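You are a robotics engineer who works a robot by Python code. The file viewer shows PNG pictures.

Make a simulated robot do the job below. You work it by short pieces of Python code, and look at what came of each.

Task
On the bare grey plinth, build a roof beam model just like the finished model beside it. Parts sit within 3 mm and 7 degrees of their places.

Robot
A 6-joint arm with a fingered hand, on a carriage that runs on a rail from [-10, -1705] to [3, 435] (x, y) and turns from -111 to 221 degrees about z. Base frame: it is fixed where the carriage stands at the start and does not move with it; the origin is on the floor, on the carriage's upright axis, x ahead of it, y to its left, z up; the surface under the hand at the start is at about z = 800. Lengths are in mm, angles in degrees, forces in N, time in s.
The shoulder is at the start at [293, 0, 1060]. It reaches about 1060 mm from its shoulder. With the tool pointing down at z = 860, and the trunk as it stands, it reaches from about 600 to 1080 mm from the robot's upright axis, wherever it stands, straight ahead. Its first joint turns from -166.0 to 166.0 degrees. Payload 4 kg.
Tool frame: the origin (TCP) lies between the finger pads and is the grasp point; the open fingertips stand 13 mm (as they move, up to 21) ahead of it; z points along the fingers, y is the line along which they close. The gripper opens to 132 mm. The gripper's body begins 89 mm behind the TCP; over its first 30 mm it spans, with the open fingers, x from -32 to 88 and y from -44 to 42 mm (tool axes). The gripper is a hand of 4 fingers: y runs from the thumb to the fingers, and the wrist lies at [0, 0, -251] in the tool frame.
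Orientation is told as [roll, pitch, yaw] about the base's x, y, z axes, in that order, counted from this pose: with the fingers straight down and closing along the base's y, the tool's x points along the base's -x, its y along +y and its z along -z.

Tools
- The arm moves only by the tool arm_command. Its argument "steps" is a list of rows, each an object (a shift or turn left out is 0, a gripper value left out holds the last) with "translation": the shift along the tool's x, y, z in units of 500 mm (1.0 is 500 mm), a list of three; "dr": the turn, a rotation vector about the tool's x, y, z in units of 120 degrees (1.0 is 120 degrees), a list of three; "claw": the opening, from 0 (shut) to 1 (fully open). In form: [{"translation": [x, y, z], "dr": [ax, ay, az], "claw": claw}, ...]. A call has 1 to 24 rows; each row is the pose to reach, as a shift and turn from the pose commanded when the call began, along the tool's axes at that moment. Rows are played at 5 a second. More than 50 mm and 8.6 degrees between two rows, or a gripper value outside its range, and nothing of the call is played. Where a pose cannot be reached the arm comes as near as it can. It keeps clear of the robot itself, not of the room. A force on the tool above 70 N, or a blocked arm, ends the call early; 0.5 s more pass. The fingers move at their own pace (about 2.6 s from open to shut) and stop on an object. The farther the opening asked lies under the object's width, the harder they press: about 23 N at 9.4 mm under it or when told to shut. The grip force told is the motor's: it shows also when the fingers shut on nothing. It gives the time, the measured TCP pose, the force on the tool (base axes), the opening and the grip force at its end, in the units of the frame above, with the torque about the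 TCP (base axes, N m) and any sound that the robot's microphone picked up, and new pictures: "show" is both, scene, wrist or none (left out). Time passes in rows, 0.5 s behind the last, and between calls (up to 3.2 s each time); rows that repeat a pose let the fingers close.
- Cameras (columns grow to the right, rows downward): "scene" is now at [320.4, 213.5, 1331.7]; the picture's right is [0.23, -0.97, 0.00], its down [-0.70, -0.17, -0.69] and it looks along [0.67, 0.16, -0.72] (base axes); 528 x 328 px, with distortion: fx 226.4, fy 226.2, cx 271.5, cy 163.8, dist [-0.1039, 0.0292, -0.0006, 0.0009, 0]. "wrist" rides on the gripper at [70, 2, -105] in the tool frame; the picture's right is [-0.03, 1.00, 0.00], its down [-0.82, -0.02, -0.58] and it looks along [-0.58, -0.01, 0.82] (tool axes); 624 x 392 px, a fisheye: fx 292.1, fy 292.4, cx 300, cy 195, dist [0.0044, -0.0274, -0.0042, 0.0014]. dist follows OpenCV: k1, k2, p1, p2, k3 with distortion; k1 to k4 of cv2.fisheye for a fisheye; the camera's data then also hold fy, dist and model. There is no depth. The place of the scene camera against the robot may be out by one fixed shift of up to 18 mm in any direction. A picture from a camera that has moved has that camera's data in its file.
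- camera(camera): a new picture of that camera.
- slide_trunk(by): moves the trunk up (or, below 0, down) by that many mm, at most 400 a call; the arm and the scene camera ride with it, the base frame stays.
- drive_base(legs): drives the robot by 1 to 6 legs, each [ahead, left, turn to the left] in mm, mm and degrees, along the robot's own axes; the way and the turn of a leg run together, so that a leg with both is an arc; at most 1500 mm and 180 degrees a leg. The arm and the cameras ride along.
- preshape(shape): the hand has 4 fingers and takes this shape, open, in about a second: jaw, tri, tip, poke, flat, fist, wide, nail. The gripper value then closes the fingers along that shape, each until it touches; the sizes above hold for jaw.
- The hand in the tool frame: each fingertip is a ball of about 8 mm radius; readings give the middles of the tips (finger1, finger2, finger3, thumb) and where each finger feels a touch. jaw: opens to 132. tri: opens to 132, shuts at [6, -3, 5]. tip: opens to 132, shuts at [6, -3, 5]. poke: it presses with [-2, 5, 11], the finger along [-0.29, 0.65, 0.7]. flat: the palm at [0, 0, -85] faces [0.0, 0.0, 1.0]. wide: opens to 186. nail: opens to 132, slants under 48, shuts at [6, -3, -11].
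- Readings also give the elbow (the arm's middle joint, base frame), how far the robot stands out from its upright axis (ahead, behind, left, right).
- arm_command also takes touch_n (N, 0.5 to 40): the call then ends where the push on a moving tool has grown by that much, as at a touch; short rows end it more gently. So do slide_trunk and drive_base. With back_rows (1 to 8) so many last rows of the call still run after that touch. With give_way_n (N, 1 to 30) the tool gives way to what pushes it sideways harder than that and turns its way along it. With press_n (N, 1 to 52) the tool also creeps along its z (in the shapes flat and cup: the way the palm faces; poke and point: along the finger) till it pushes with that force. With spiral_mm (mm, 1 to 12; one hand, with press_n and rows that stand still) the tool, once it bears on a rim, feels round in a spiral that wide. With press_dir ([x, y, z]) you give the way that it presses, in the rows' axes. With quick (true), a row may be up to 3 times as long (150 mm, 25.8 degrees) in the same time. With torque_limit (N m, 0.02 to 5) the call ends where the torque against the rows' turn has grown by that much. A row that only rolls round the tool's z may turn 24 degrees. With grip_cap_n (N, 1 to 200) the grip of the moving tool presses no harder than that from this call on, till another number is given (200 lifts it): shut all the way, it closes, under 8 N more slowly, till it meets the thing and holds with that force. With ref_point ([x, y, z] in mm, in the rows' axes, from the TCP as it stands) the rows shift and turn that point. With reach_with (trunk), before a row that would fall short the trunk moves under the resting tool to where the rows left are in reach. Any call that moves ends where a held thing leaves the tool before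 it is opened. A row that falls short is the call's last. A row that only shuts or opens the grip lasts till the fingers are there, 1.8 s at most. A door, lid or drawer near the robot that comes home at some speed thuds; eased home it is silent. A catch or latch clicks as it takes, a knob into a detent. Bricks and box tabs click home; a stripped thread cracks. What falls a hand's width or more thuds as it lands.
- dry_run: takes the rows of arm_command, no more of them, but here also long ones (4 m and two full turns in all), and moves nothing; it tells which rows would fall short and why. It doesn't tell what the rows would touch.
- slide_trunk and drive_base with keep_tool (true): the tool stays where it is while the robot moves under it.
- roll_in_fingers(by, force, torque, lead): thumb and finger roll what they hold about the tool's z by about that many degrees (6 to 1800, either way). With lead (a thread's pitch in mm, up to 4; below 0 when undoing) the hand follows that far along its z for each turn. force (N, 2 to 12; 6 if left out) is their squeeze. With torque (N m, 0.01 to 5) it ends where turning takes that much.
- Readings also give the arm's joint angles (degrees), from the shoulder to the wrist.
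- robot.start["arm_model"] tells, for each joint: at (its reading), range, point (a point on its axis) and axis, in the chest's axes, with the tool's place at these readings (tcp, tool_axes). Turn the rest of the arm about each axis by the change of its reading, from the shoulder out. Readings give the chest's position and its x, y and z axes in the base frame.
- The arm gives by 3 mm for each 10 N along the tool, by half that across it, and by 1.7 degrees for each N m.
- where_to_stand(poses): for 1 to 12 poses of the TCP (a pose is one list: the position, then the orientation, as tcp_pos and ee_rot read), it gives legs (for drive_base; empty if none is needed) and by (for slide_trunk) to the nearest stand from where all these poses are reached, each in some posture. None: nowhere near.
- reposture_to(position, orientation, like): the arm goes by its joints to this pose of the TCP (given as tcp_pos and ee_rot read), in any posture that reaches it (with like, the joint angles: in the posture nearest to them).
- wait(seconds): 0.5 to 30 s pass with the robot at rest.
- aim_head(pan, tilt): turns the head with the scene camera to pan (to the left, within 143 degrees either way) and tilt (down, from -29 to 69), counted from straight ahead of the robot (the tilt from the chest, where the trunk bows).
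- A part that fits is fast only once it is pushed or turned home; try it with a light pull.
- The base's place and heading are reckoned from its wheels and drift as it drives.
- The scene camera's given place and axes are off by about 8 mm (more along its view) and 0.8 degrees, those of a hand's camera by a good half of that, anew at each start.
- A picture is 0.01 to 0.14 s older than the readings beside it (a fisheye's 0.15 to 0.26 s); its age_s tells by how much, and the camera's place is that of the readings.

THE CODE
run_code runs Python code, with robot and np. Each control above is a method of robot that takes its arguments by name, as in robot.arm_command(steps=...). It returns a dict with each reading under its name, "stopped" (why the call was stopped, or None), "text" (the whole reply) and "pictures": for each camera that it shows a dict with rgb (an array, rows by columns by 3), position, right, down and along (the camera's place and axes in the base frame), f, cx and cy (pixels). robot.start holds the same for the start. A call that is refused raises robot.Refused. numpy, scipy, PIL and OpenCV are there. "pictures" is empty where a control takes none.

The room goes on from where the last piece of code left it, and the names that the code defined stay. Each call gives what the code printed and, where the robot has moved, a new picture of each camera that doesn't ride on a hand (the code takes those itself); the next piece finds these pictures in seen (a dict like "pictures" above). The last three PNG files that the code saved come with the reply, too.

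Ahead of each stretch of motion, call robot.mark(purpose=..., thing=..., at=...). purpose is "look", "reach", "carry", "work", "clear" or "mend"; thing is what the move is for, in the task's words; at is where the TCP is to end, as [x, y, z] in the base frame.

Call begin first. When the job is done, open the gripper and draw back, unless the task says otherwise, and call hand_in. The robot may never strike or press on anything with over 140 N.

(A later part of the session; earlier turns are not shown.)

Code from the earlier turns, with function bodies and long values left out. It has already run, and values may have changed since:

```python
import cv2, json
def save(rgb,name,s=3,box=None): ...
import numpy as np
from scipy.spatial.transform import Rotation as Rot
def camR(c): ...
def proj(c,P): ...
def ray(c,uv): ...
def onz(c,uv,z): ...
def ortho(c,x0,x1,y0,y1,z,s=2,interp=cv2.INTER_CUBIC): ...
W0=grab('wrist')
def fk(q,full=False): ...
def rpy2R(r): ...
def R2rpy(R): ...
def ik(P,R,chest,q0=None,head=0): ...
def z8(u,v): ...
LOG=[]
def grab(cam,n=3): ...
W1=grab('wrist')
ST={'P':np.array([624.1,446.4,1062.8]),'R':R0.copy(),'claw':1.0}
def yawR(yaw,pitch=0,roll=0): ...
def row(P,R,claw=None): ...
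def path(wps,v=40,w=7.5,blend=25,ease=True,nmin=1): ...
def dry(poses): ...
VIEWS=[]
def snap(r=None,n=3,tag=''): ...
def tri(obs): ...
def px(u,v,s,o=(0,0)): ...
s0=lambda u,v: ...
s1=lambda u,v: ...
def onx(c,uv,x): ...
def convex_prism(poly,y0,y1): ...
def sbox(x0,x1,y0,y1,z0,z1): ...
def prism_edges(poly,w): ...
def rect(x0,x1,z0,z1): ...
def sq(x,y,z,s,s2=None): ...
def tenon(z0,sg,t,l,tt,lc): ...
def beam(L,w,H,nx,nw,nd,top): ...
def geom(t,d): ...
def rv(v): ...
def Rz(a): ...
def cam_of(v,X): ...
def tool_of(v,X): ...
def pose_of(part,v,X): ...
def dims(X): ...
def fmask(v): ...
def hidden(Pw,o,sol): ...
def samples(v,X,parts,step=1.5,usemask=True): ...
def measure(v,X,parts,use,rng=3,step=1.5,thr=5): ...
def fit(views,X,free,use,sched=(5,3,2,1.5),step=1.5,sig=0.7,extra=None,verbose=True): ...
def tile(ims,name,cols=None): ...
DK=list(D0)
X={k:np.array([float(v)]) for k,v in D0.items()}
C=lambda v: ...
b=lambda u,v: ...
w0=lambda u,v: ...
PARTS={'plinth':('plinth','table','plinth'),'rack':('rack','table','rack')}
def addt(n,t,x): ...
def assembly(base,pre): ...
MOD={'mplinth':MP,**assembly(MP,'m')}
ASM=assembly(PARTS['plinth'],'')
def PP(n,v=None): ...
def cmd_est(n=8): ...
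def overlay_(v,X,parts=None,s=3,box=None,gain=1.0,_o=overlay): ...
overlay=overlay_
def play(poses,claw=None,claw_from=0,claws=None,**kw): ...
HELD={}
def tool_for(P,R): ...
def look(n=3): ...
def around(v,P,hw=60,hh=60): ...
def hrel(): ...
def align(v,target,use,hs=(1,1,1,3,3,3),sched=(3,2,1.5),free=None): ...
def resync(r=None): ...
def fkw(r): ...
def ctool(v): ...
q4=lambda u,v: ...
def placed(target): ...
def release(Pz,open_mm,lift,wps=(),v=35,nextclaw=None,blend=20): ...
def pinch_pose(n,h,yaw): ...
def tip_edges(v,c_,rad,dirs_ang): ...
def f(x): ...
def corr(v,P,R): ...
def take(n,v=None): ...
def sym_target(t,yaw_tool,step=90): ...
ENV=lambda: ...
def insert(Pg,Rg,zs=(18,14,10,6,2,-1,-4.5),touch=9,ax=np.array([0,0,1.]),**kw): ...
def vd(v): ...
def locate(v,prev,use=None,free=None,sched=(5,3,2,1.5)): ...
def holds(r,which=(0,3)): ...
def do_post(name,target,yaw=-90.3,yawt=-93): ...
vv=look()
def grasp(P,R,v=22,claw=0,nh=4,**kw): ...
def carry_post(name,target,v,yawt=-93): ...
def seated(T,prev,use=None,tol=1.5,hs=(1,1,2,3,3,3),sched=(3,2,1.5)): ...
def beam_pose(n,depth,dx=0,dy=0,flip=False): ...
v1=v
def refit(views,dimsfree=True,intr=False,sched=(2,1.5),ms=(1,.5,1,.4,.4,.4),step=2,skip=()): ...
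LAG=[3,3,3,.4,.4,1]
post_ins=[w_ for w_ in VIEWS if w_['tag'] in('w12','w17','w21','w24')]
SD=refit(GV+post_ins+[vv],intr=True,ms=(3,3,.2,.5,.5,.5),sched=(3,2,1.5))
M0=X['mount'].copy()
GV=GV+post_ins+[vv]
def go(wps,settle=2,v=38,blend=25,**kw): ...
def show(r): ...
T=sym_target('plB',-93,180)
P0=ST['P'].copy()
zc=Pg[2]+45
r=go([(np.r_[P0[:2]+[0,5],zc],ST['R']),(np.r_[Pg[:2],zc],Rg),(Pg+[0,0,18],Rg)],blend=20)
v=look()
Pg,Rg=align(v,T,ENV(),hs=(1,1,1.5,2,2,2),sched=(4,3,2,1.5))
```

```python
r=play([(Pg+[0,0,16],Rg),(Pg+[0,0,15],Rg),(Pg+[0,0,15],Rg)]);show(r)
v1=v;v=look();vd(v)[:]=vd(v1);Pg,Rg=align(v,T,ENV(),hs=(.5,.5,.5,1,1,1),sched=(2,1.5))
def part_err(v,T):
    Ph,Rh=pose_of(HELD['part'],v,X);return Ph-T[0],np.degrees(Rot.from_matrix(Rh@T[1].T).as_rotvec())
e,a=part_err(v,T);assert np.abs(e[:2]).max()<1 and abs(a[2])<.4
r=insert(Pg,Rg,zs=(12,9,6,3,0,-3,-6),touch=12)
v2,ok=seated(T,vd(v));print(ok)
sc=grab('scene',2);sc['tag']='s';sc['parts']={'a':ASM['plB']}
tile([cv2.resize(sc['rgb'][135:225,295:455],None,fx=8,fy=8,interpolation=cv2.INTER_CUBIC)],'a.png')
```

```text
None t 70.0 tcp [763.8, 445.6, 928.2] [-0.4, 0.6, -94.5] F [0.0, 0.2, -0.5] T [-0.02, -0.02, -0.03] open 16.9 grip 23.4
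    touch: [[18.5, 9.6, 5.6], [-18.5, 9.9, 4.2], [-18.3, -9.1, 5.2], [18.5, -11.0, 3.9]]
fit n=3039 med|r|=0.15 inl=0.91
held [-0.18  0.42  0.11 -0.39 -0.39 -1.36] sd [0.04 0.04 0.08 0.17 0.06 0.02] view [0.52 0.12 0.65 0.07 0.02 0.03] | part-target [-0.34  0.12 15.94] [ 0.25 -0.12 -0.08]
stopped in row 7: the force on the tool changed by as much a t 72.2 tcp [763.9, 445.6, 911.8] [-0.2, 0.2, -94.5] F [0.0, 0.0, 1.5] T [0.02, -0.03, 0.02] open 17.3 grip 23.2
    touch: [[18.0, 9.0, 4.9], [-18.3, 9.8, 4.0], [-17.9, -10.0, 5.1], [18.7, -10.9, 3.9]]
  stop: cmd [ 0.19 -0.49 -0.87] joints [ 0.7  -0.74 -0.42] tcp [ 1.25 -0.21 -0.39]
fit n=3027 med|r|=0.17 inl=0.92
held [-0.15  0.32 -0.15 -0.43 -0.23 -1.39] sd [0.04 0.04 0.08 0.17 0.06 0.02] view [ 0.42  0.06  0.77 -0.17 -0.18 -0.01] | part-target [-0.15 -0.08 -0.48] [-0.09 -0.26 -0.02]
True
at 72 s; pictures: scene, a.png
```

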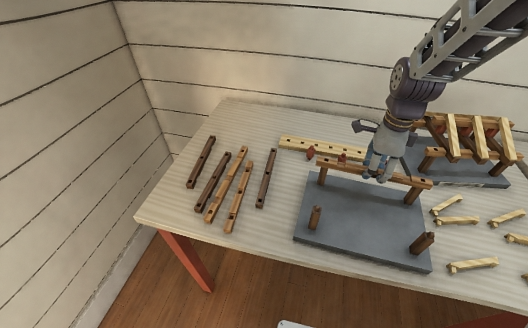

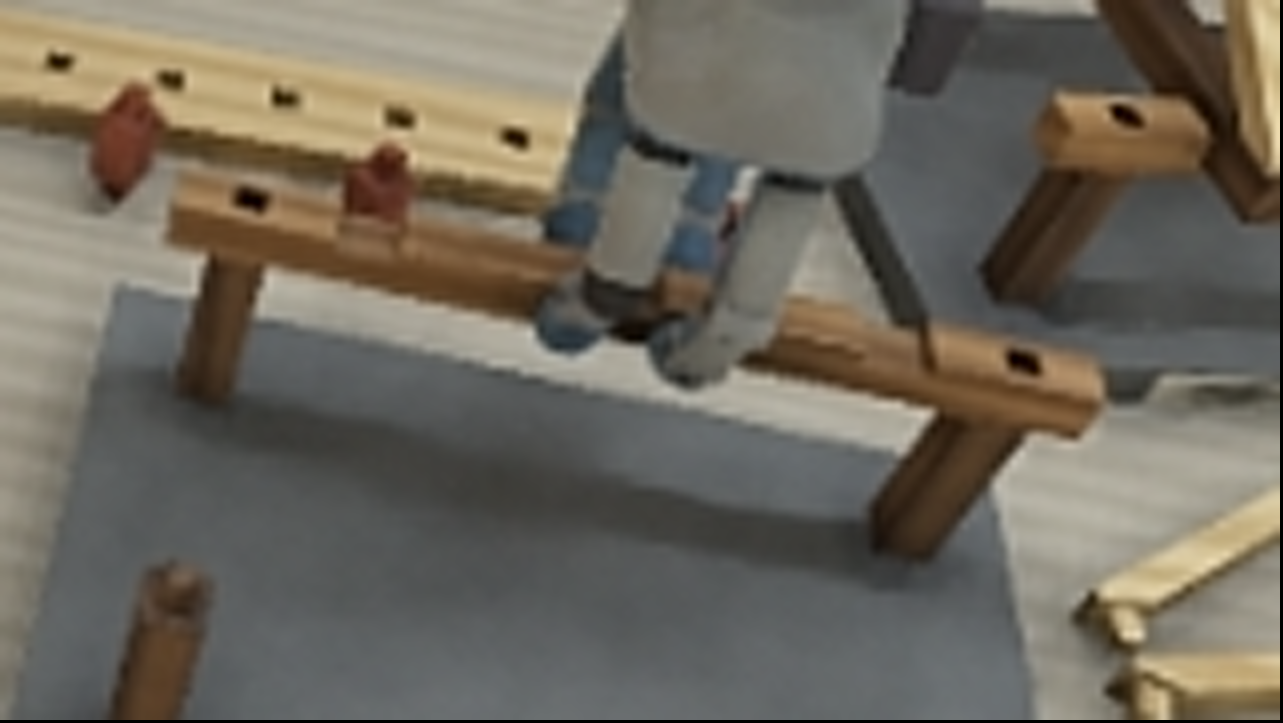

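```python
placed('plB')
def release(open_mm,lift,wps=(),v=38,nextclaw=None,blend=20,settle=1,Pz=None):
    R=ST['R'];P0=ST['P'].copy() if Pz is None else np.array(Pz,float);sv=dict(ST);ST['P']=P0
    ps=path([(P0+np.array(lift,float),R)]+list(wps),v=v,blend=blend)
    if len(ps)+settle+2>24: ps=path([(P0+np.array(lift,float),R)]+list(wps),v=45,w=7.9,blend=blend)
    ST.update(sv);ps=ps+[ps[-1]]*settle
    poses=[(P0,R),(P0,R)]+ps;cl=[open_mm/132,open_mm/132]+[None]*len(ps)
    if nextclaw is not None:
        gone=False
        for i,(P,_) in enumerate(ps):
            gone|=np.linalg.norm(P-P0)>np.linalg.norm(lift)*.9
            if gone: cl[2+i]=nextclaw/132
    if len(poses)>24:
        r=play(poses[:2],claws=cl[:2]);poses=poses[2:];cl=cl[2:]
    assert len(poses)<=24,len(poses)
    r=play(poses,claws=cl);show(r);return r
Pg_,Rg_=beam_pose('plateB',4.5,dy=-.6)
robot.mark(purpose='reach',thing='wall plate',at=Pg_.tolist())
r=release(36,[0,0,42],[(np.array([745,660,950]),yawR(-42)),(Pg_+[0,-10,55],Rg_),(Pg_+[0,0,22],Rg_)],nextclaw=23,settle=2);print(r['fingertips'])
v=look();locate(v,np.zeros(6),free={k:(None,[1,1,.5]) for k in('plateB','tieB','ridge','tieC','tieA')});GV.append(v)
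tile([overlay(v,X,s=2.5,gain=1.2)],'a.png')
```

```text
None t 77.3 tcp [724.8, 842.8, 841.5] [-0.2, 0.2, -1.5] F [-0.6, -0.9, -0.7] T [-0.01, -0.01, -0.01] open 23.8 grip 0.1
    mean force: [-0.08, 0.31, -0.35]
[[17.7, 20.2, 4.6], [-17.7, 19.1, 4.8], [-18.0, -18.8, 4.7], [18.2, -19.7, 4.7]]
fit n=2701 med|r|=0.16 inl=0.87
view [-0.26  0.29 -0.46 -0.32  0.18  0.13] ('plateB', array([724.45, 843.74,  -1.66])) ('tieB', array([715.99, 886.35,  -0.41])) ('ridge', array([685.8 , 793.6 ,   3.25])) ('tieC', array([785.98, 961.71,   6.01])) ('tieA', array([771.47, 733.95,   2.81]))
at 77 s; pictures: scene, a.png
```

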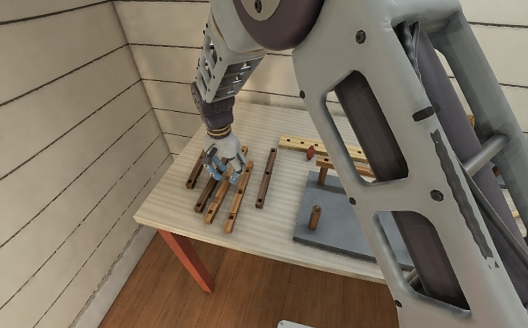

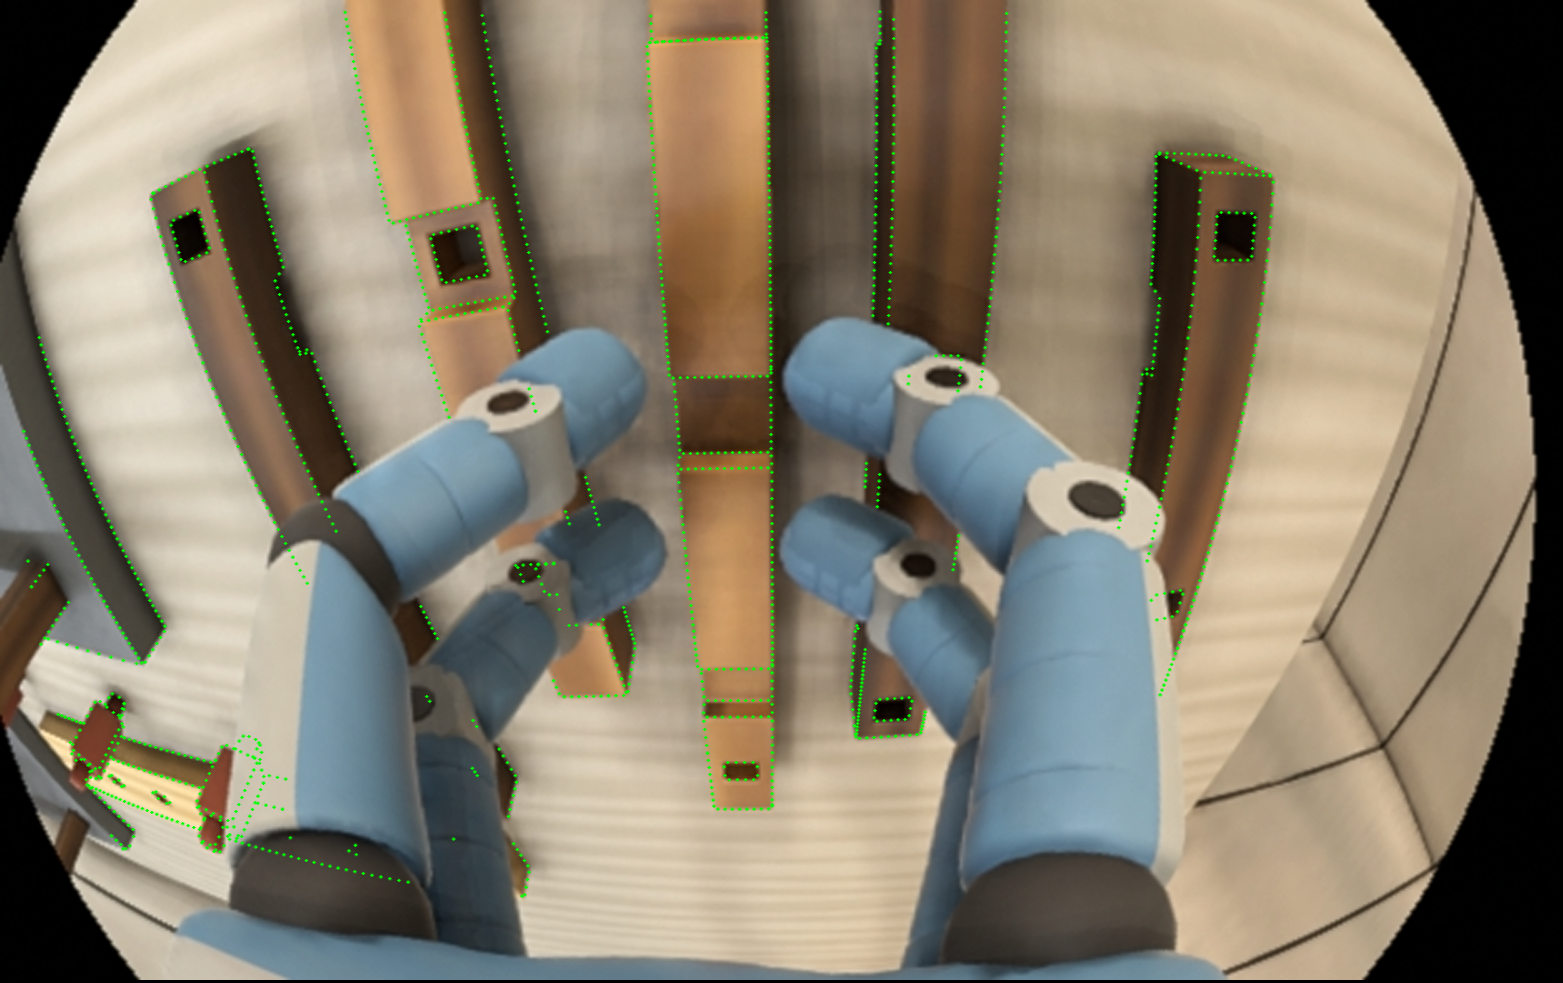

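```python
Pg_,Rg_=corr(v,*beam_pose('plateB',6,dy=-.7))
r=play([(Pg_+[0,0,z],Rg_) for z in (18,13,8,4,0)],touch_n=3);show(r);print(r['fingertips'],np.array(r['tcp_pos'])-Pg_)
if r['stopped']:
    Pe=resync(r)[0];ST['P']=np.r_[Pg_[:2],Pe[2]];print(Pe-Pg_)
if ST['P'][2]-Pg_[2]<2.2:
    r=play([(ST['P'],Rg_)]*3,claw=0);show(r);print(r['fingertips'])
```

```text
stopped in row 5: the force on the tool changed by as much a t 79.2 tcp [724.3, 841.5, 819.6] [0.4, -0.2, -1.7] F [-0.4, -0.7, 1.0] T [0.02, 0.0, -0.02] open 24.1 grip 0.1
    touch: [[18.5, 35.2, 1.1], -, -, -]
[[18.5, 19.1, 5.0], [-17.7, 19.1, 4.8], [-18.0, -18.8, 4.7], [18.2, -19.7, 4.7]] [-0.39 -1.25  0.39]
[ 0.42 -0.59  1.  ]
None t 80.4 tcp [724.3, 841.6, 819.2] [0.4, -0.2, -1.7] F [-0.2, 0.2, 0.2] T [0.0, 0.02, 0.01] open 17.6 grip 23.2
    mean force: [-0.01, 0.0, 0.35]
    touch: [[18.4, 10.9, 4.2], [-18.3, 10.1, 3.7], [-18.4, -11.1, 4.2], [17.8, -8.9, 4.9]]
[[17.7, 15.2, 4.8], [-18.2, 15.2, 3.8], [-17.5, -13.8, 3.8], [18.5, -14.5, 3.8]]
at 80 s; pictures: scene
```

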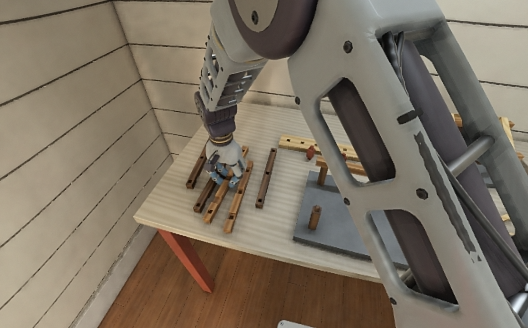

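```python
take('plateB',v);X[HELD['k']][:]=[0,.3,-.3,0,-.4,-1.3]
T=sym_target('plF',-93,180);Pg,Rg=tool_for(*T);print(Pg,R2rpy(Rg))
robot.mark(purpose='carry',thing='wall plate',at=Pg.tolist())
P0=ST['P'].copy();zc=Pg[2]+45
r=go([(P0+[0,0,45],ST['R']),(np.r_[P0[:2]+[-15,-70],zc],yawR(-20)),(np.r_[Pg[:2]+[5,20],zc],Rg),(Pg+[0,0,17],Rg)],blend=20)
v=look();Pg,Rg=align(v,T,ENV(),hs=(1.5,1,1.5,2,2,2),sched=(5,3,2,1.5));GV.append(v)
tile([overlay(v,X,s=2.5,gain=1.)],'a.png')
```

```text
[612.71 453.95 916.41] [ -0.     0.4  -94.42]
None t 84.7 tcp [613.6, 453.5, 933.7] [-0.1, 0.5, -94.5] F [-0.6, 0.1, -0.8] T [0.02, 0.0, -0.03] open 17.6 grip 23.5
    mean force: [0.04, 0.02, -1.06]
    touch: [[17.3, 11.7, 3.8], [-17.4, 9.9, 3.6], [-18.8, -10.0, 3.8], [18.5, -9.6, 4.1]]
fit n=2672 med|r|=0.16 inl=0.92
held [-0.11  0.36  0.14  0.29  0.36  0.67] sd [0.05 0.16 0.1  0.5  0.06 0.03] view [ 1.46 -0.55  1.42  0.01  0.03 -0.11] | part-target [ 1.5  -0.66 17.98] [ 0.79  0.27 -2.08]
at 85 s; pictures: scene, a.png
```

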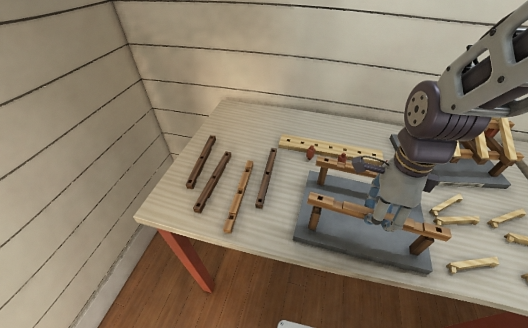

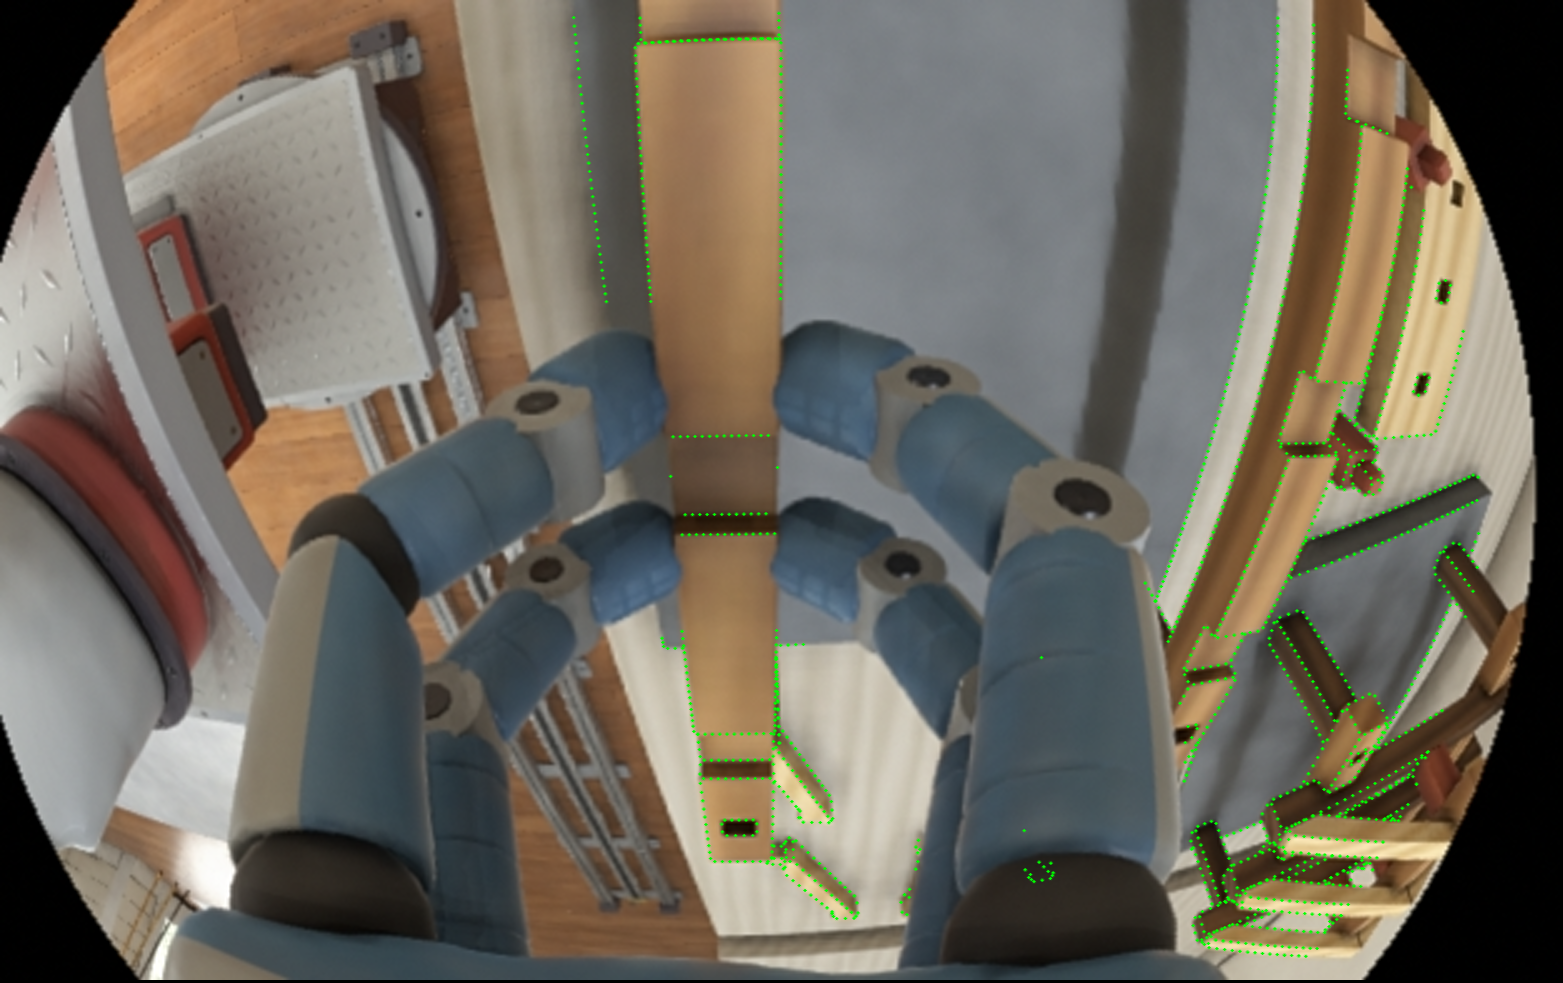

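```python
r=play([(Pg+[0,0,16.5],Rg),(Pg+[0,0,15.5],Rg),(Pg+[0,0,15.5],Rg)]);show(r)
v1=v;v=look();vd(v)[:]=vd(v1);Pg,Rg=align(v,T,ENV(),hs=(.5,.5,.5,1,1,1),sched=(2,1.5))
e,a=part_err(v,T);assert np.abs(e[:2]).max()<1.2 and abs(a[2])<.4
r=insert(Pg,Rg,zs=(12,9,6,3,0,-3,-6),touch=12)
v2,ok=seated(T,vd(v));print(ok)
```

```text
None t 85.7 tcp [612.2, 454.7, 932.4] [0.2, -0.6, -92.5] F [0.0, 0.4, -0.2] T [-0.04, -0.01, 0.01] open 17.6 grip 23.4
    touch: [[18.0, 11.2, 4.4], [-18.0, 9.9, 4.5], [-18.1, -10.5, 4.2], [17.7, -8.9, 4.5]]
fit n=2646 med|r|=0.17 inl=0.91
held [-0.1   0.29  0.15  0.49  0.36  0.68] sd [0.05 0.14 0.1  0.45 0.06 0.03] view [ 0.04 -0.07  0.58 -0.21  0.09 -0.21] | part-target [-1.51  0.41 14.65] [-0.21  0.26 -0.11]
Traceback (most recent call last):
  File "code41", line 4, in <module>
    e,a=part_err(v,T);assert np.abs(e[:2]).max()<1.2 and abs(a[2])<.4
                             ^^^^^^^^^^^^^^^^^^^^^^^^^^^^^^^^^^^^^^^^
AssertionError
at 86 s; pictures: scene
```

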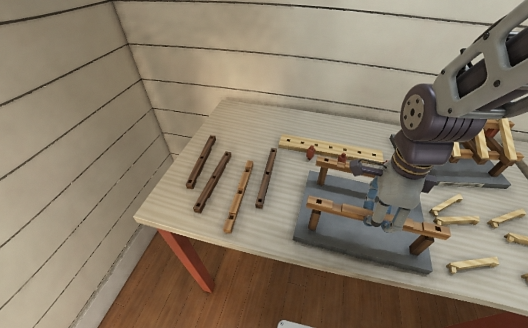

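```python
r=insert(Pg,Rg,zs=(15,14.5,12,9,6,3,0,-3,-6),touch=12)
v2,ok=seated(T,vd(v));print(ok)
```

```text
stopped in row 9: the force on the tool changed by as much a t 88.3 tcp [612.8, 454.7, 914.8] [0.6, 0.0, -92.1] F [-0.9, -0.4, 2.5] T [0.01, 0.02, -0.04] open 18.3 grip 22.7
    touch: [[18.4, 11.1, 4.6], [-18.4, 9.9, 4.8], [-18.4, -11.1, 4.1], [18.6, -9.3, 3.3]]
  stop: cmd [ 0.36 -0.69 -1.18] joints [ 0.67 -0.85 -0.67] tcp [ 0.27  0.36 -1.47]
fit n=2393 med|r|=0.16 inl=0.92
held [-0.14  0.41 -0.09  0.48 -0.01  0.91] sd [0.05 0.15 0.09 0.48 0.06 0.02] view [ 0.92 -0.39  0.9   0.13 -0.01  0.13] | part-target [ 1.03 -0.24 -0.63] [-0.02 -0.08  0.11]
True
at 88 s; pictures: scene
```

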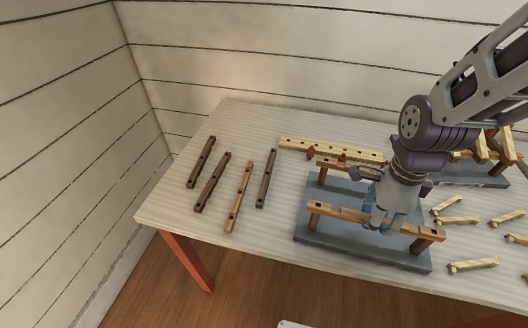

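```python
placed('plF')
for r_ in LOG[-12:]: print(r_['clock'],fkw(r_)[0]-r_['cmd'][0],np.array(r_['tcp_pos'])-r_['cmd'][0],r_['chest position'][2],np.degrees(Rot.from_matrix(fkw(r_)[1]@r_['cmd'][1].T).as_rotvec()),r_['stopped'] is not None)
Pg_,Rg_=beam_pose('tieA',9)
robot.mark(purpose='reach',thing='tie beam',at=Pg_.tolist())
r=release(36,[0,0,40],[(np.array([720,660,950]),yawR(-20)),(Pg_+[0,0,70],Rg_),(Pg_+[0,0,35],Rg_)],settle=1)
v=look();locate(v,np.zeros(6),free={k:(None,[1,1,.5]) for k in('tieB','ridge','tieC','tieA')});GV.append(v);v['vs']=[1,1,1,.2,.2,.3]
tile([overlay(v,X,s=2,gain=1.2)],'a.png')
```

```text
55.6 [-1.02 -0.6   6.97] [-0.37 -0.22  8.12] 1058.9 [-0.18 -0.02  0.05] True
61.1 [ 0.26  0.56 -2.04] [-0.08  0.05 -1.9 ] 1058.9 [-0.04 -0.04  0.14] False
64.9 [ 0.38 -0.12 -0.45] [-0.37  0.73 -1.16] 1058.9 [ 0.02 -0.02  0.14] False
69.2 [ 1.07 -0.44  0.12] [ 0.62  0.17 -0.62] 1059.0 [-0.33 -0.04  0.1 ] False
70.0 [ 0.69 -0.13 -0.35] [ 1.53 -0.26  0.08] 1058.9 [0.11 0.03 0.06] False
72.2 [ 0.7  -0.74  5.58] [ 1.25 -0.21  5.61] 1058.9 [-0.17 -0.13 -0.02] True
77.3 [ 0.05  0.03 -0.38] [ 0.14 -0.38 -0.76] 1059.0 [-0.26  0.15 -0.01] False
79.2 [ 0.2  -1.17  0.86] [-0.39 -1.25  0.39] 1058.9 [ 0.06 -0.01  0.14] True
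80.4 [0.03 0.21 0.36] [-0.39 -1.15 -1.01] 1058.9 [ 0.14 -0.08  0.14] False
84.7 [ 1.45 -0.79  0.74] [ 0.89 -0.45  0.29] 1058.9 [-0.   -0.01 -0.16] False
85.7 [ 0.58 -1.    0.59] [ 1.09 -0.13  1.47] 1058.9 [-0.23  0.07 -0.25] False
88.3 [ 0.67 -0.85  5.33] [0.27 0.36 4.53] 1058.9 [0.11 0.03 0.09] True
None t 93.6 tcp [771.7, 734.4, 851.1] [0.1, 0.3, 2.8] F [-0.4, -0.8, 0.4] T [-0.01, -0.02, -0.02] open 36.6 grip 0.0
fit n=2722 med|r|=0.12 inl=0.93
view [-0.35 -0.6   0.51  0.09  0.22  0.16] ('tieB', array([715.9 , 887.  ,  -0.67])) ('ridge', array([685.88, 793.19,   3.18])) ('tieC', array([785.96, 961.14,   6.15])) ('tieA', array([771.59, 733.73,   2.92]))
at 94 s; pictures: scene, a.png
```

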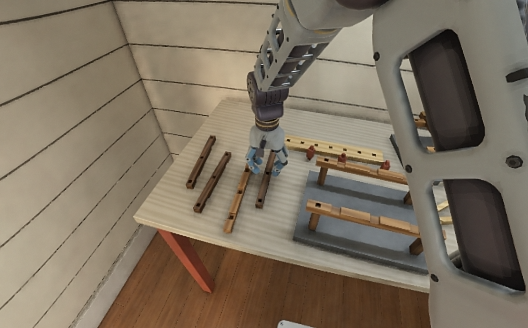

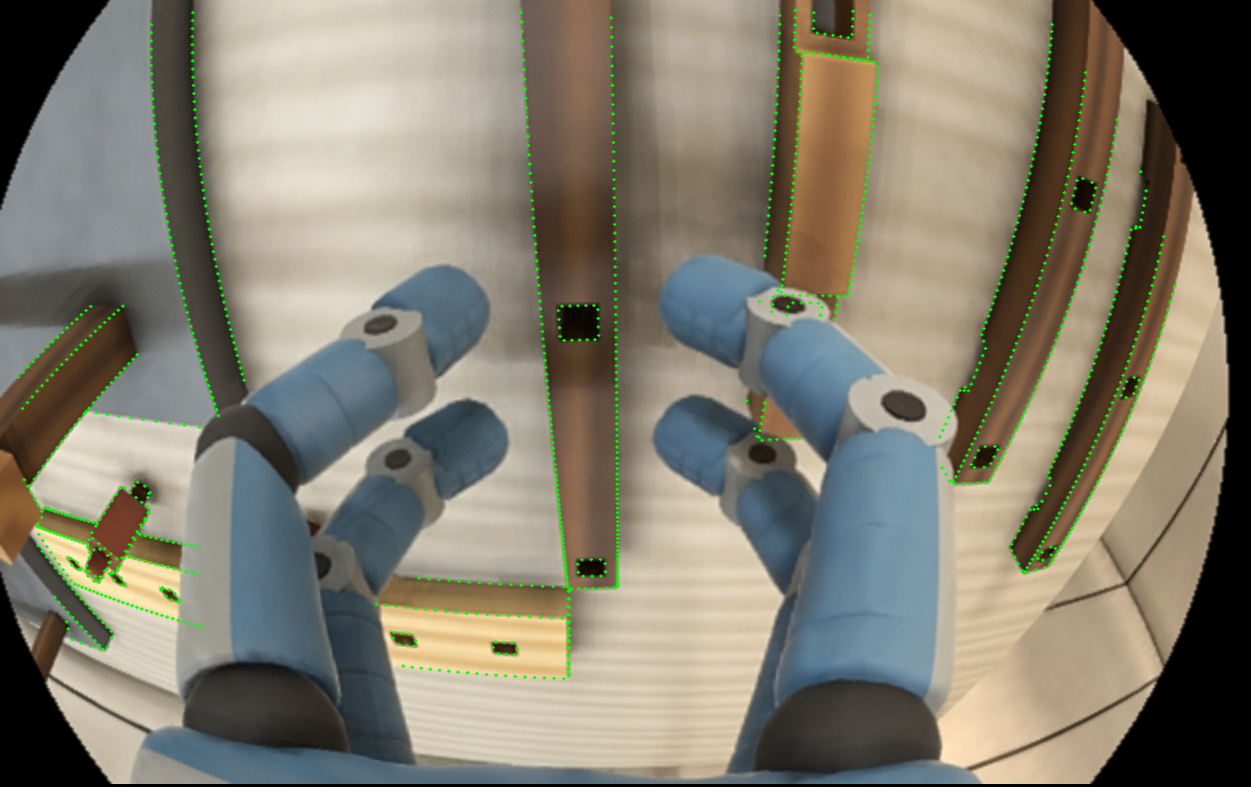

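```python
PLF={k:(0,[1,1,.5,.3,.3,.3]) for k in('plF','plB')}
def carry_tie(name,target,v,depth=9):
    r=grasp(*corr(v,*beam_pose(name,depth)));assert holds(r,(0,1,2,3))
    take(name,v);X[HELD['k']][:]=[0,.3,0,0,0,0]
    T=sym_target(target,-3,180);Pg,Rg=tool_for(*T)
    robot.mark(purpose='carry',thing='tie beam',at=Pg.tolist())
    P0=ST['P'].copy();zc=Pg[2]+50
    r=go([(P0+[0,0,50],ST['R']),(np.r_[P0[:2]+[-10,-50],zc],Rg),(np.r_[Pg[:2],zc],Rg),(Pg+[0,0,15],Rg)],blend=18)
    v=look();align(v,T,ENV(),hs=(1.5,1,1.5,2,2,2),sched=(5,3));Pg,Rg=align(v,T,ENV(),hs=(1.5,1,1.5,2,2,2),sched=(2,1.5),free=PLF);GV.append(v);v['vs']=[1,1,1,.2,.2,.3]
    print('plates',X['plF'],X['plB']);return v,T
v,T=carry_tie('tieA','tR',v)
tile([overlay(v,X,s=2.5,gain=1.1)],'a.png')
```

```text
None t 96.5 tcp [771.6, 733.3, 814.3] [-0.4, -0.2, 2.9] F [-0.1, -0.3, 0.3] T [0.02, 0.0, 0.01] open 17.5 grip 23.0
    mean force: [-0.15, 0.12, 0.21]
    touch: [[18.5, 10.4, 4.6], [-18.1, 9.8, 3.8], [-18.1, -10.6, 4.1], [18.5, -10.0, 4.8]]
None t 100.3 tcp [686.2, 363.6, 935.9] [-0.1, 0.2, -3.0] F [-0.2, 0.2, -0.3] T [0.0, -0.01, 0.03] open 17.4 grip 23.0
    mean force: [0.31, 0.29, -0.62]
    touch: [[17.8, 9.5, 3.3], [-18.8, 9.6, 3.1], [-17.4, -9.9, 3.9], [17.0, -9.6, 4.1]]
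fit n=3456 med|r|=0.25 inl=0.81
held [ 0.7   0.24 -2.03  0.47  0.33 -0.13] sd [0.22 0.3  0.24 0.9  0.09 0.02] view [ 0.31 -0.25  1.   -0.02  0.06  0.19] | part-target [-0.42 -0.28 18.03] [-0.47  0.42  0.31]
fit n=3424 med|r|=0.19 inl=0.90
held [ 0.75  0.21 -2.    0.56  0.32 -0.12] sd [0.25 0.32 0.27 0.98 0.1  0.03] view [ 0.71  0.13  0.91 -0.08  0.14  0.13] | part-target [-0.08  0.06 17.91] [-0.62  0.49  0.26]
plates [ 0.55  0.53 -0.05  0.16  0.07  0.14] [-0.07  0.17 -0.05 -0.05 -0.02 -0.08]
at 100 s; pictures: scene, a.png
```

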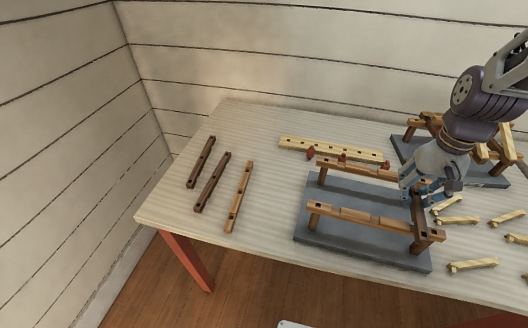

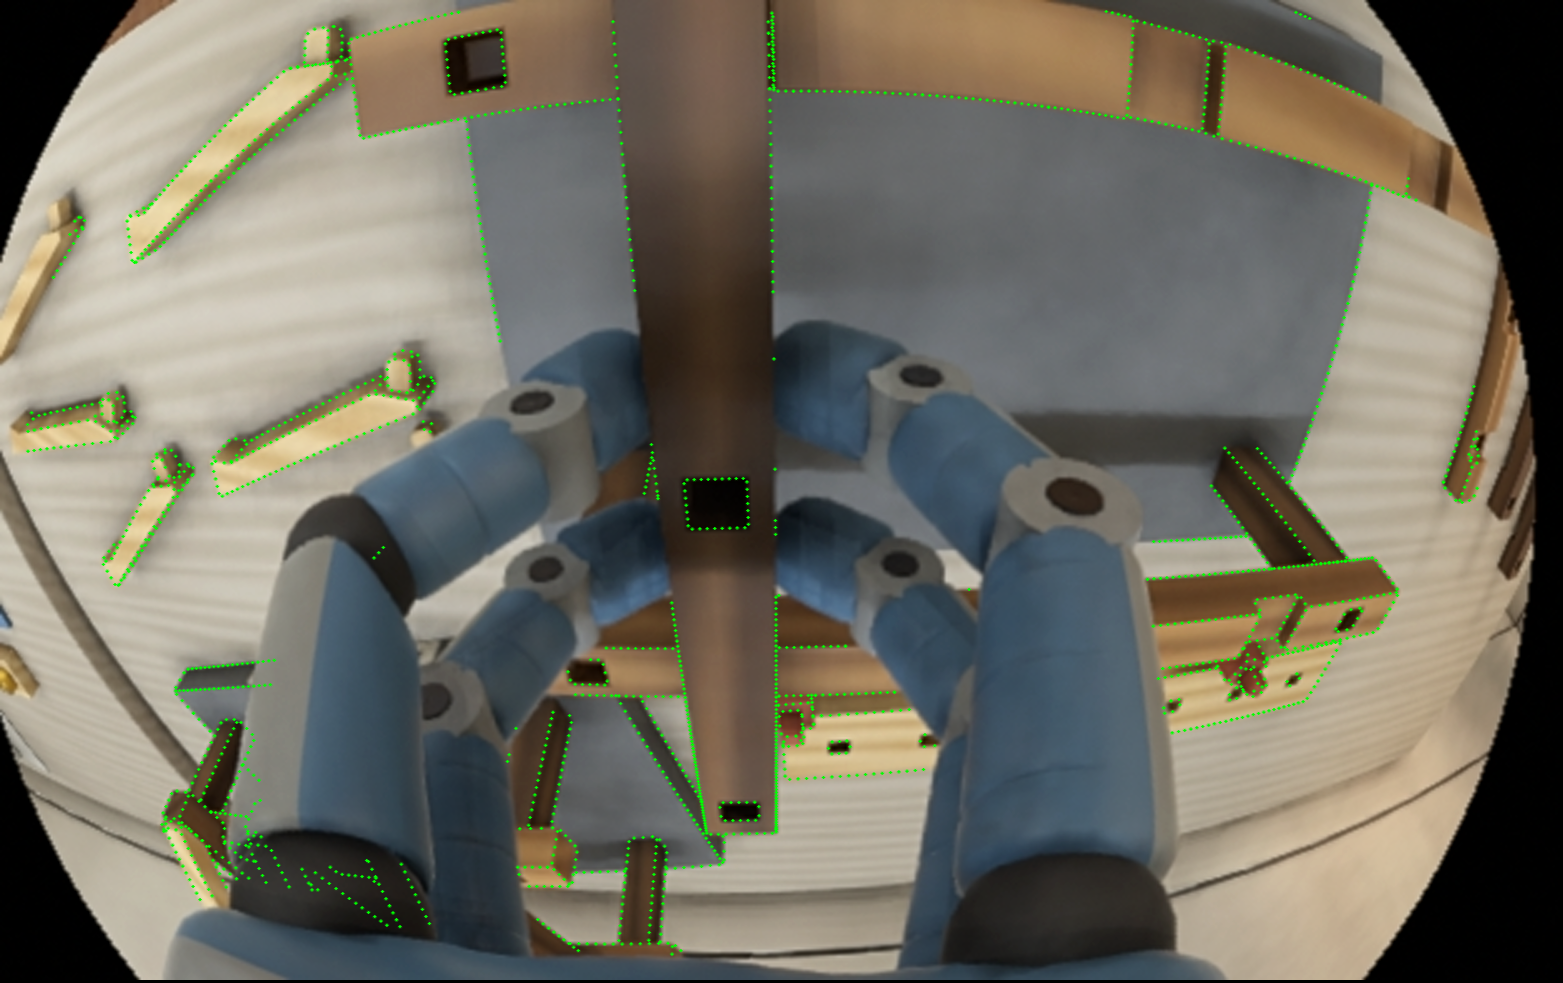

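```python
def tie_target(b):
    d=dims(X);pts=[]
    for k in('plF','plB'):
        P,R=PP(k);pts.append(P+R@np.array([b*d['sp'],0,0]))
    c=(pts[0]+pts[1])/2;dv=pts[1]-pts[0];yaw=np.degrees(np.arctan2(dv[1],dv[0]))
    print('span',np.linalg.norm(dv));return np.r_[c[:2],PP('tM')[0][2]],Rz(yaw)
def aim(v,T):
    Pg,Rg=tool_for(*T);e,a=part_err(v,T);print('err',e,a);return corr(v,Pg,Rg)
T=tie_target(-1);Pg,Rg=aim(v,T)
r=insert(Pg,Rg,zs=(15,12,9,6,3,0,-3,-5),touch=6)
v2,ok=seated(T,vd(v));print(ok)
```

```text
span 149.0315303275364
err [-0.39 -0.27 17.91] [-0.62  0.49  0.4 ]
stopped in row 6: the force on the tool changed by as much a t 102.1 tcp [685.2, 365.3, 924.4] [0.6, -0.5, -3.6] F [0.7, -0.2, 1.9] T [0.02, 0.03, 0.0] open 18.1 grip 22.8
    touch: [[18.3, 10.8, 3.9], [-18.0, 10.0, 4.0], [-17.9, -10.0, 3.6], [18.6, -9.6, 4.1]]
  stop: cmd [ 0.86 -0.41  6.5 ] joints [ 0.69 -0.61  6.69] tcp [0.98 0.57 6.34]
fit n=3288 med|r|=0.19 inl=0.91
held [ 0.6   0.29 -2.07  1.18  0.71 -0.13] sd [0.24 0.34 0.27 1.05 0.1  0.03] view [ 0.64 -0.72  0.26 -0.05 -0.11  0.05] | part-target [ 0.15 -0.78  5.92] [-0.57  0.18 -0.08]
False
at 102 s; pictures: scene
```

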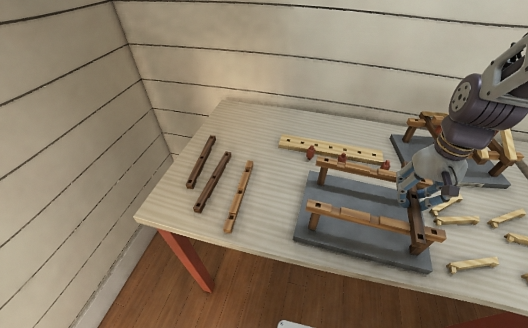

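```python
Pg=Pg+[-.1,1.0,0]
r=insert(Pg,Rg,zs=(7.3,7,4,1,-2,-5),touch=6)
v2,ok=seated(T,vd(v2));print(ok)
```

```text
stopped in row 6: the force on the tool changed by as much a t 104.0 tcp [684.2, 364.8, 919.5] [0.6, -0.5, -3.6] F [-0.6, -0.3, 2.3] T [-0.02, 0.06, -0.02] open 18.1 grip 22.7
    touch: [[17.7, 9.7, 4.1], [-18.3, 9.7, 3.3], [-17.4, -9.7, 4.3], [17.5, -11.2, 3.6]]
  stop: cmd [ 0.92 -0.44  0.22] joints [ 0.78 -0.31  0.66] tcp [ 0.08 -0.93  1.44]
fit n=3384 med|r|=0.20 inl=0.88
held [ 0.41  0.21 -1.81  1.24  0.6  -0.18] sd [0.22 0.35 0.24 1.07 0.09 0.02] view [ 0.63 -0.69  0.64 -0.04 -0.08  0.04] | part-target [ 0.22  0.17 -0.25] [-0.63  0.09 -0.04]
True
at 104 s; pictures: scene
```

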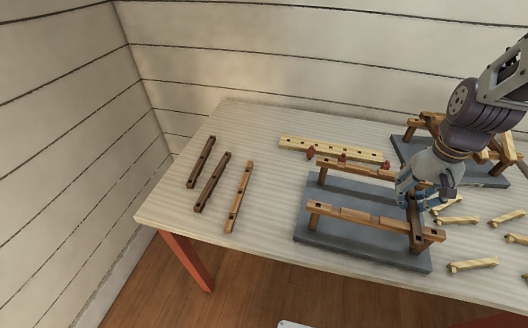

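```python
placed('tR')
def fetch_beam(name,thing,via,free,depth=9):
    Pg_,Rg_=beam_pose(name,depth)
    robot.mark(purpose='reach',thing=thing,at=Pg_.tolist())
    r=release(36,[0,0,via[2]-ST['P'][2]],[(np.array(via,float),Rg_),(Pg_+[0,-8,70],Rg_),(Pg_+[0,0,35],Rg_)],settle=1)
    v=look();locate(v,np.zeros(6),free={k:(None,[1,1,.5]) for k in free});GV.append(v);v['vs']=[1,1,1,.2,.2,.3];vd(v)[2]=0;return v
def carry_tie(name,target,b,v,depth=9):
    r=grasp(*corr(v,*beam_pose(name,depth)));assert holds(r,(0,1,2,3))
    take(name,v);X[HELD['k']][:]=[0,.3,-1,0,0,0]
    T=tie_target(b);Pg,Rg=tool_for(*T)
    robot.mark(purpose='carry',thing='tie beam',at=Pg.tolist())
    P0=ST['P'].copy();zc=Pg[2]+50
    r=go([(P0+[0,0,50],ST['R']),(np.r_[P0[:2]+[-10,-60],zc],Rg),(np.r_[Pg[:2],zc],Rg),(Pg+[0,0,14],Rg)],blend=18)
    hs=(1,1,1.5,.3,2,2)
    v=look();align(v,T,ENV(),hs=hs,sched=(5,3));align(v,T,ENV(),hs=hs,sched=(2,1.5),free={**PLF,**{k:(0,[1,1,.5,.3,.3,.3]) for k in('tR','tM') if k in PARTS}});GV.append(v);v['vs']=[1,1,1,.2,.2,.3]
    print('plates',X['plF'],X['plB']);return v,tie_target(b)
v=fetch_beam('tieB','tie beam',[700,660,960],('tieB','ridge','tieC'))
v,T=carry_tie('tieB','tM',0,v);Pg,Rg=aim(v,T)
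tile([overlay(v,X,s=2,gain=1.1)],'a.png')
```

```text
None t 109.4 tcp [717.0, 886.0, 849.7] [-0.3, 0.0, -0.7] F [-0.9, 0.3, 0.2] T [-0.01, 0.04, 0.0] open 36.2 grip 0.0
fit n=1696 med|r|=0.18 inl=0.89
view [ 0.33 -0.89  0.88 -0.25 -0.03 -0.05] ('tieB', array([715.9 , 887.35,  -0.71])) ('ridge', array([685.85, 793.58,   3.27])) ('tieC', array([785.9 , 961.37,   5.98]))
None t 112.3 tcp [716.1, 888.1, 815.4] [0.4, 0.1, -0.8] F [0.2, 0.2, -0.7] T [0.03, 0.0, 0.03] open 15.8 grip 23.2
    mean force: [-0.16, -0.08, 0.28]
    touch: [[17.7, 10.3, 4.6], [-18.4, 10.4, 4.9], [-18.0, -9.0, 3.6], [18.3, -9.0, 3.8]]
span 149.363381188447
None t 116.4 tcp [689.8, 449.4, 933.8] [-0.1, 0.2, -3.2] F [-1.0, -1.4, -0.6] T [-0.02, -0.03, -0.02] open 15.7 grip 22.9
    mean force: [0.2, 0.01, -0.71]
    touch: [[17.8, 10.6, 5.2], [-17.7, 11.2, 5.3], [-18.3, -8.5, 4.2], [18.7, -8.9, 4.2]]
fit n=3418 med|r|=0.24 inl=0.81
held [ 0.01  1.37 -1.66  0.06 -0.25  0.53] sd [0.21 0.1  0.24 0.29 0.09 0.02] view [ 0.04 -1.1   0.49  0.04  0.28  0.16] | part-target [ 0.03 -0.02 15.14] [-0.03  0.03 -0.38]
fit n=3406 med|r|=0.17 inl=0.89
held [-0.03  1.35 -1.61  0.08 -0.25  0.53] sd [0.24 0.1  0.27 0.29 0.1  0.03] view [-0.06 -0.74  0.01  0.03  0.13  0.12] | part-target [-0.01  0.32 14.63] [-0.07 -0.12 -0.41]
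plates [ 0.46  0.22 -0.19  0.11  0.04  0.12] [ 0.22  0.44 -0.16 -0.11  0.03 -0.11]
span 149.75628904943682
err [-0.11  0.35 14.63] [-0.07 -0.12 -0.63]
at 116 s; pictures: scene, a.png
```

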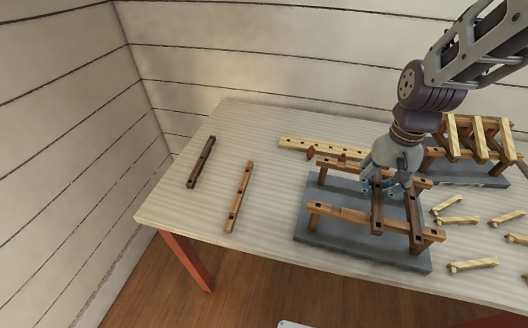

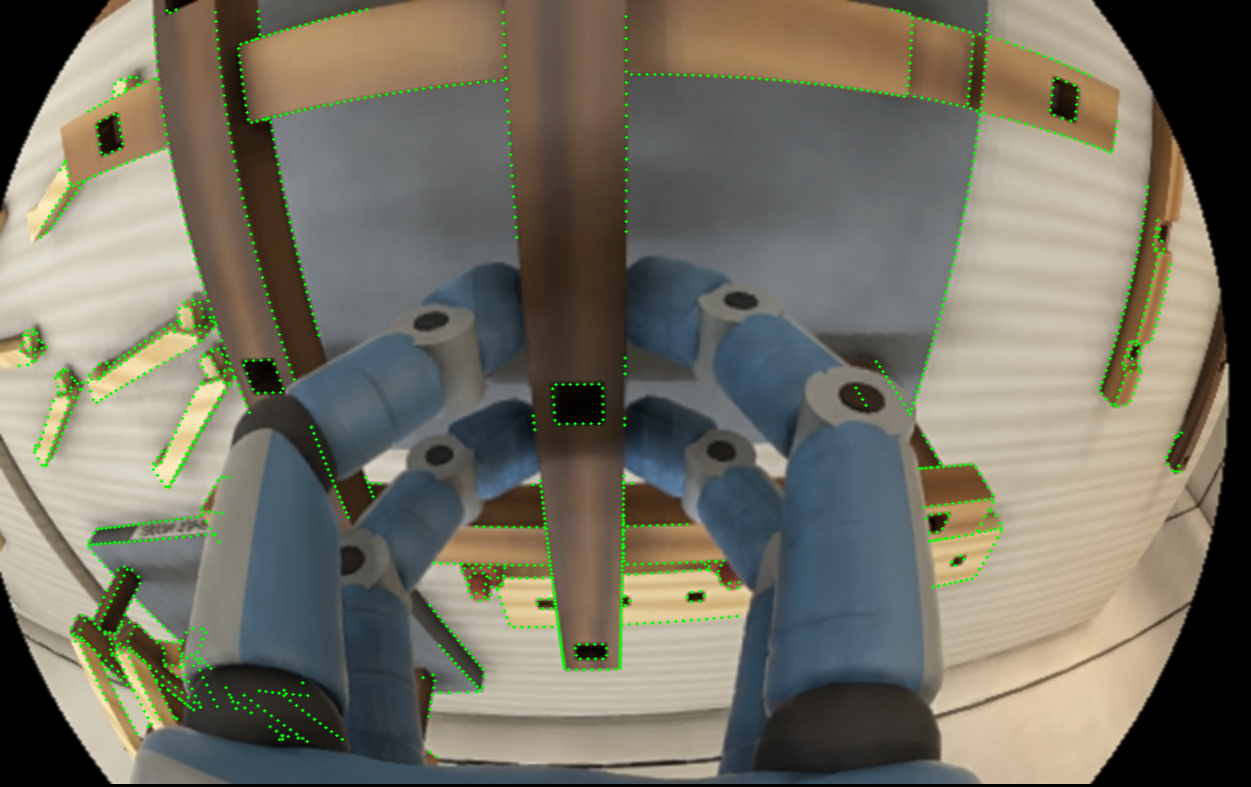

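```python
def aim(v,T,tilt=0.45):
    e,a=part_err(v,T);print('err',e,a);a=a*[abs(a[0])>tilt,abs(a[1])>tilt,1];Ph,Rh=pose_of(HELD['part'],v,X)
    dR=rv(-a);Pt=v['P']+vd(v)[:3];return T[0]+dR@(Pt-Ph)-vd(v)[:3],dR@v['R']
Pg,Rg=aim(v,T)
r=insert(Pg,Rg,zs=(13,10,7,4,1,-2,-5),touch=6)
v2,ok=seated(T,vd(v),hs=(1,1,1.5,.3,2,2));print(ok)
```

```text
err [-0.11  0.35 14.63] [-0.07 -0.12 -0.63]
stopped in row 6: the force on the tool changed by as much a t 118.0 tcp [689.4, 449.3, 924.9] [0.0, 0.2, -2.8] F [-0.1, -0.1, 1.0] T [0.02, 0.06, -0.02] open 15.8 grip 22.9
    touch: [[17.8, 11.1, 5.3], [-18.0, 11.5, 4.5], [-18.1, -8.5, 3.8], [18.0, -9.5, 3.9]]
  stop: cmd [ 0.53 -0.41  5.39] joints [ 1.07 -0.13  6.18] tcp [ 0.44 -0.3   5.56]
fit n=3270 med|r|=0.18 inl=0.88
held [-0.07  1.24 -1.59  0.07  0.08  0.46] sd [0.22 0.1  0.24 0.29 0.09 0.02] view [ 0.63 -0.54  0.76  0.01  0.09 -0.04] | part-target [0.74 0.08 6.11] [-0.05  0.18 -0.09]
False
at 118 s; pictures: scene
```

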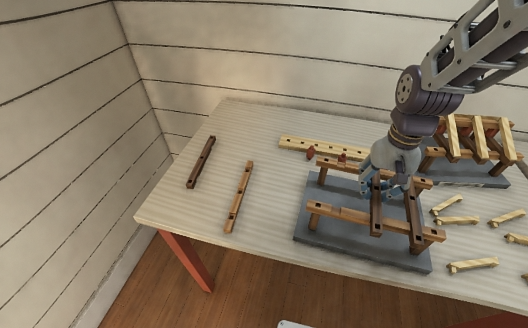

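```python
hs=(1,1,1.5,.3,2,2)
align(v2,T,ENV(),hs=hs,sched=(2,1.5),free={**PLF,'tR':(0,[1,1,.5,.3,.3,.3])});print(X['plF'],X['plB'],X['tR']);T=tie_target(0);print(part_err(v2,T))
tile([overlay(v2,X,s=9,box=(225,0,345,60),gain=1.2),overlay(v2,X,s=9,box=(235,235,355,345),gain=1.2)],'a.png',1)
```

```text
fit n=3216 med|r|=0.17 inl=0.89
held [-0.07  1.25 -1.59  0.06  0.08  0.46] sd [0.22 0.1  0.24 0.29 0.09 0.02] view [ 0.65 -0.62  0.79  0.02  0.1  -0.03] | part-target [0.75 0.01 6.14] [-0.03  0.19 -0.08]
[ 0.51  0.17 -0.12  0.13 -0.06  0.13] [ 0.33  0.15 -0.25  0.04 -0.2   0.03] [ 0.69  0.4  -0.42  0.06 -0.07 -0.14]
span 149.80611730128476
(array([0.69, 0.18, 6.14]), array([-0.03,  0.19,  0.01]))
at 118 s; pictures: a.png
```

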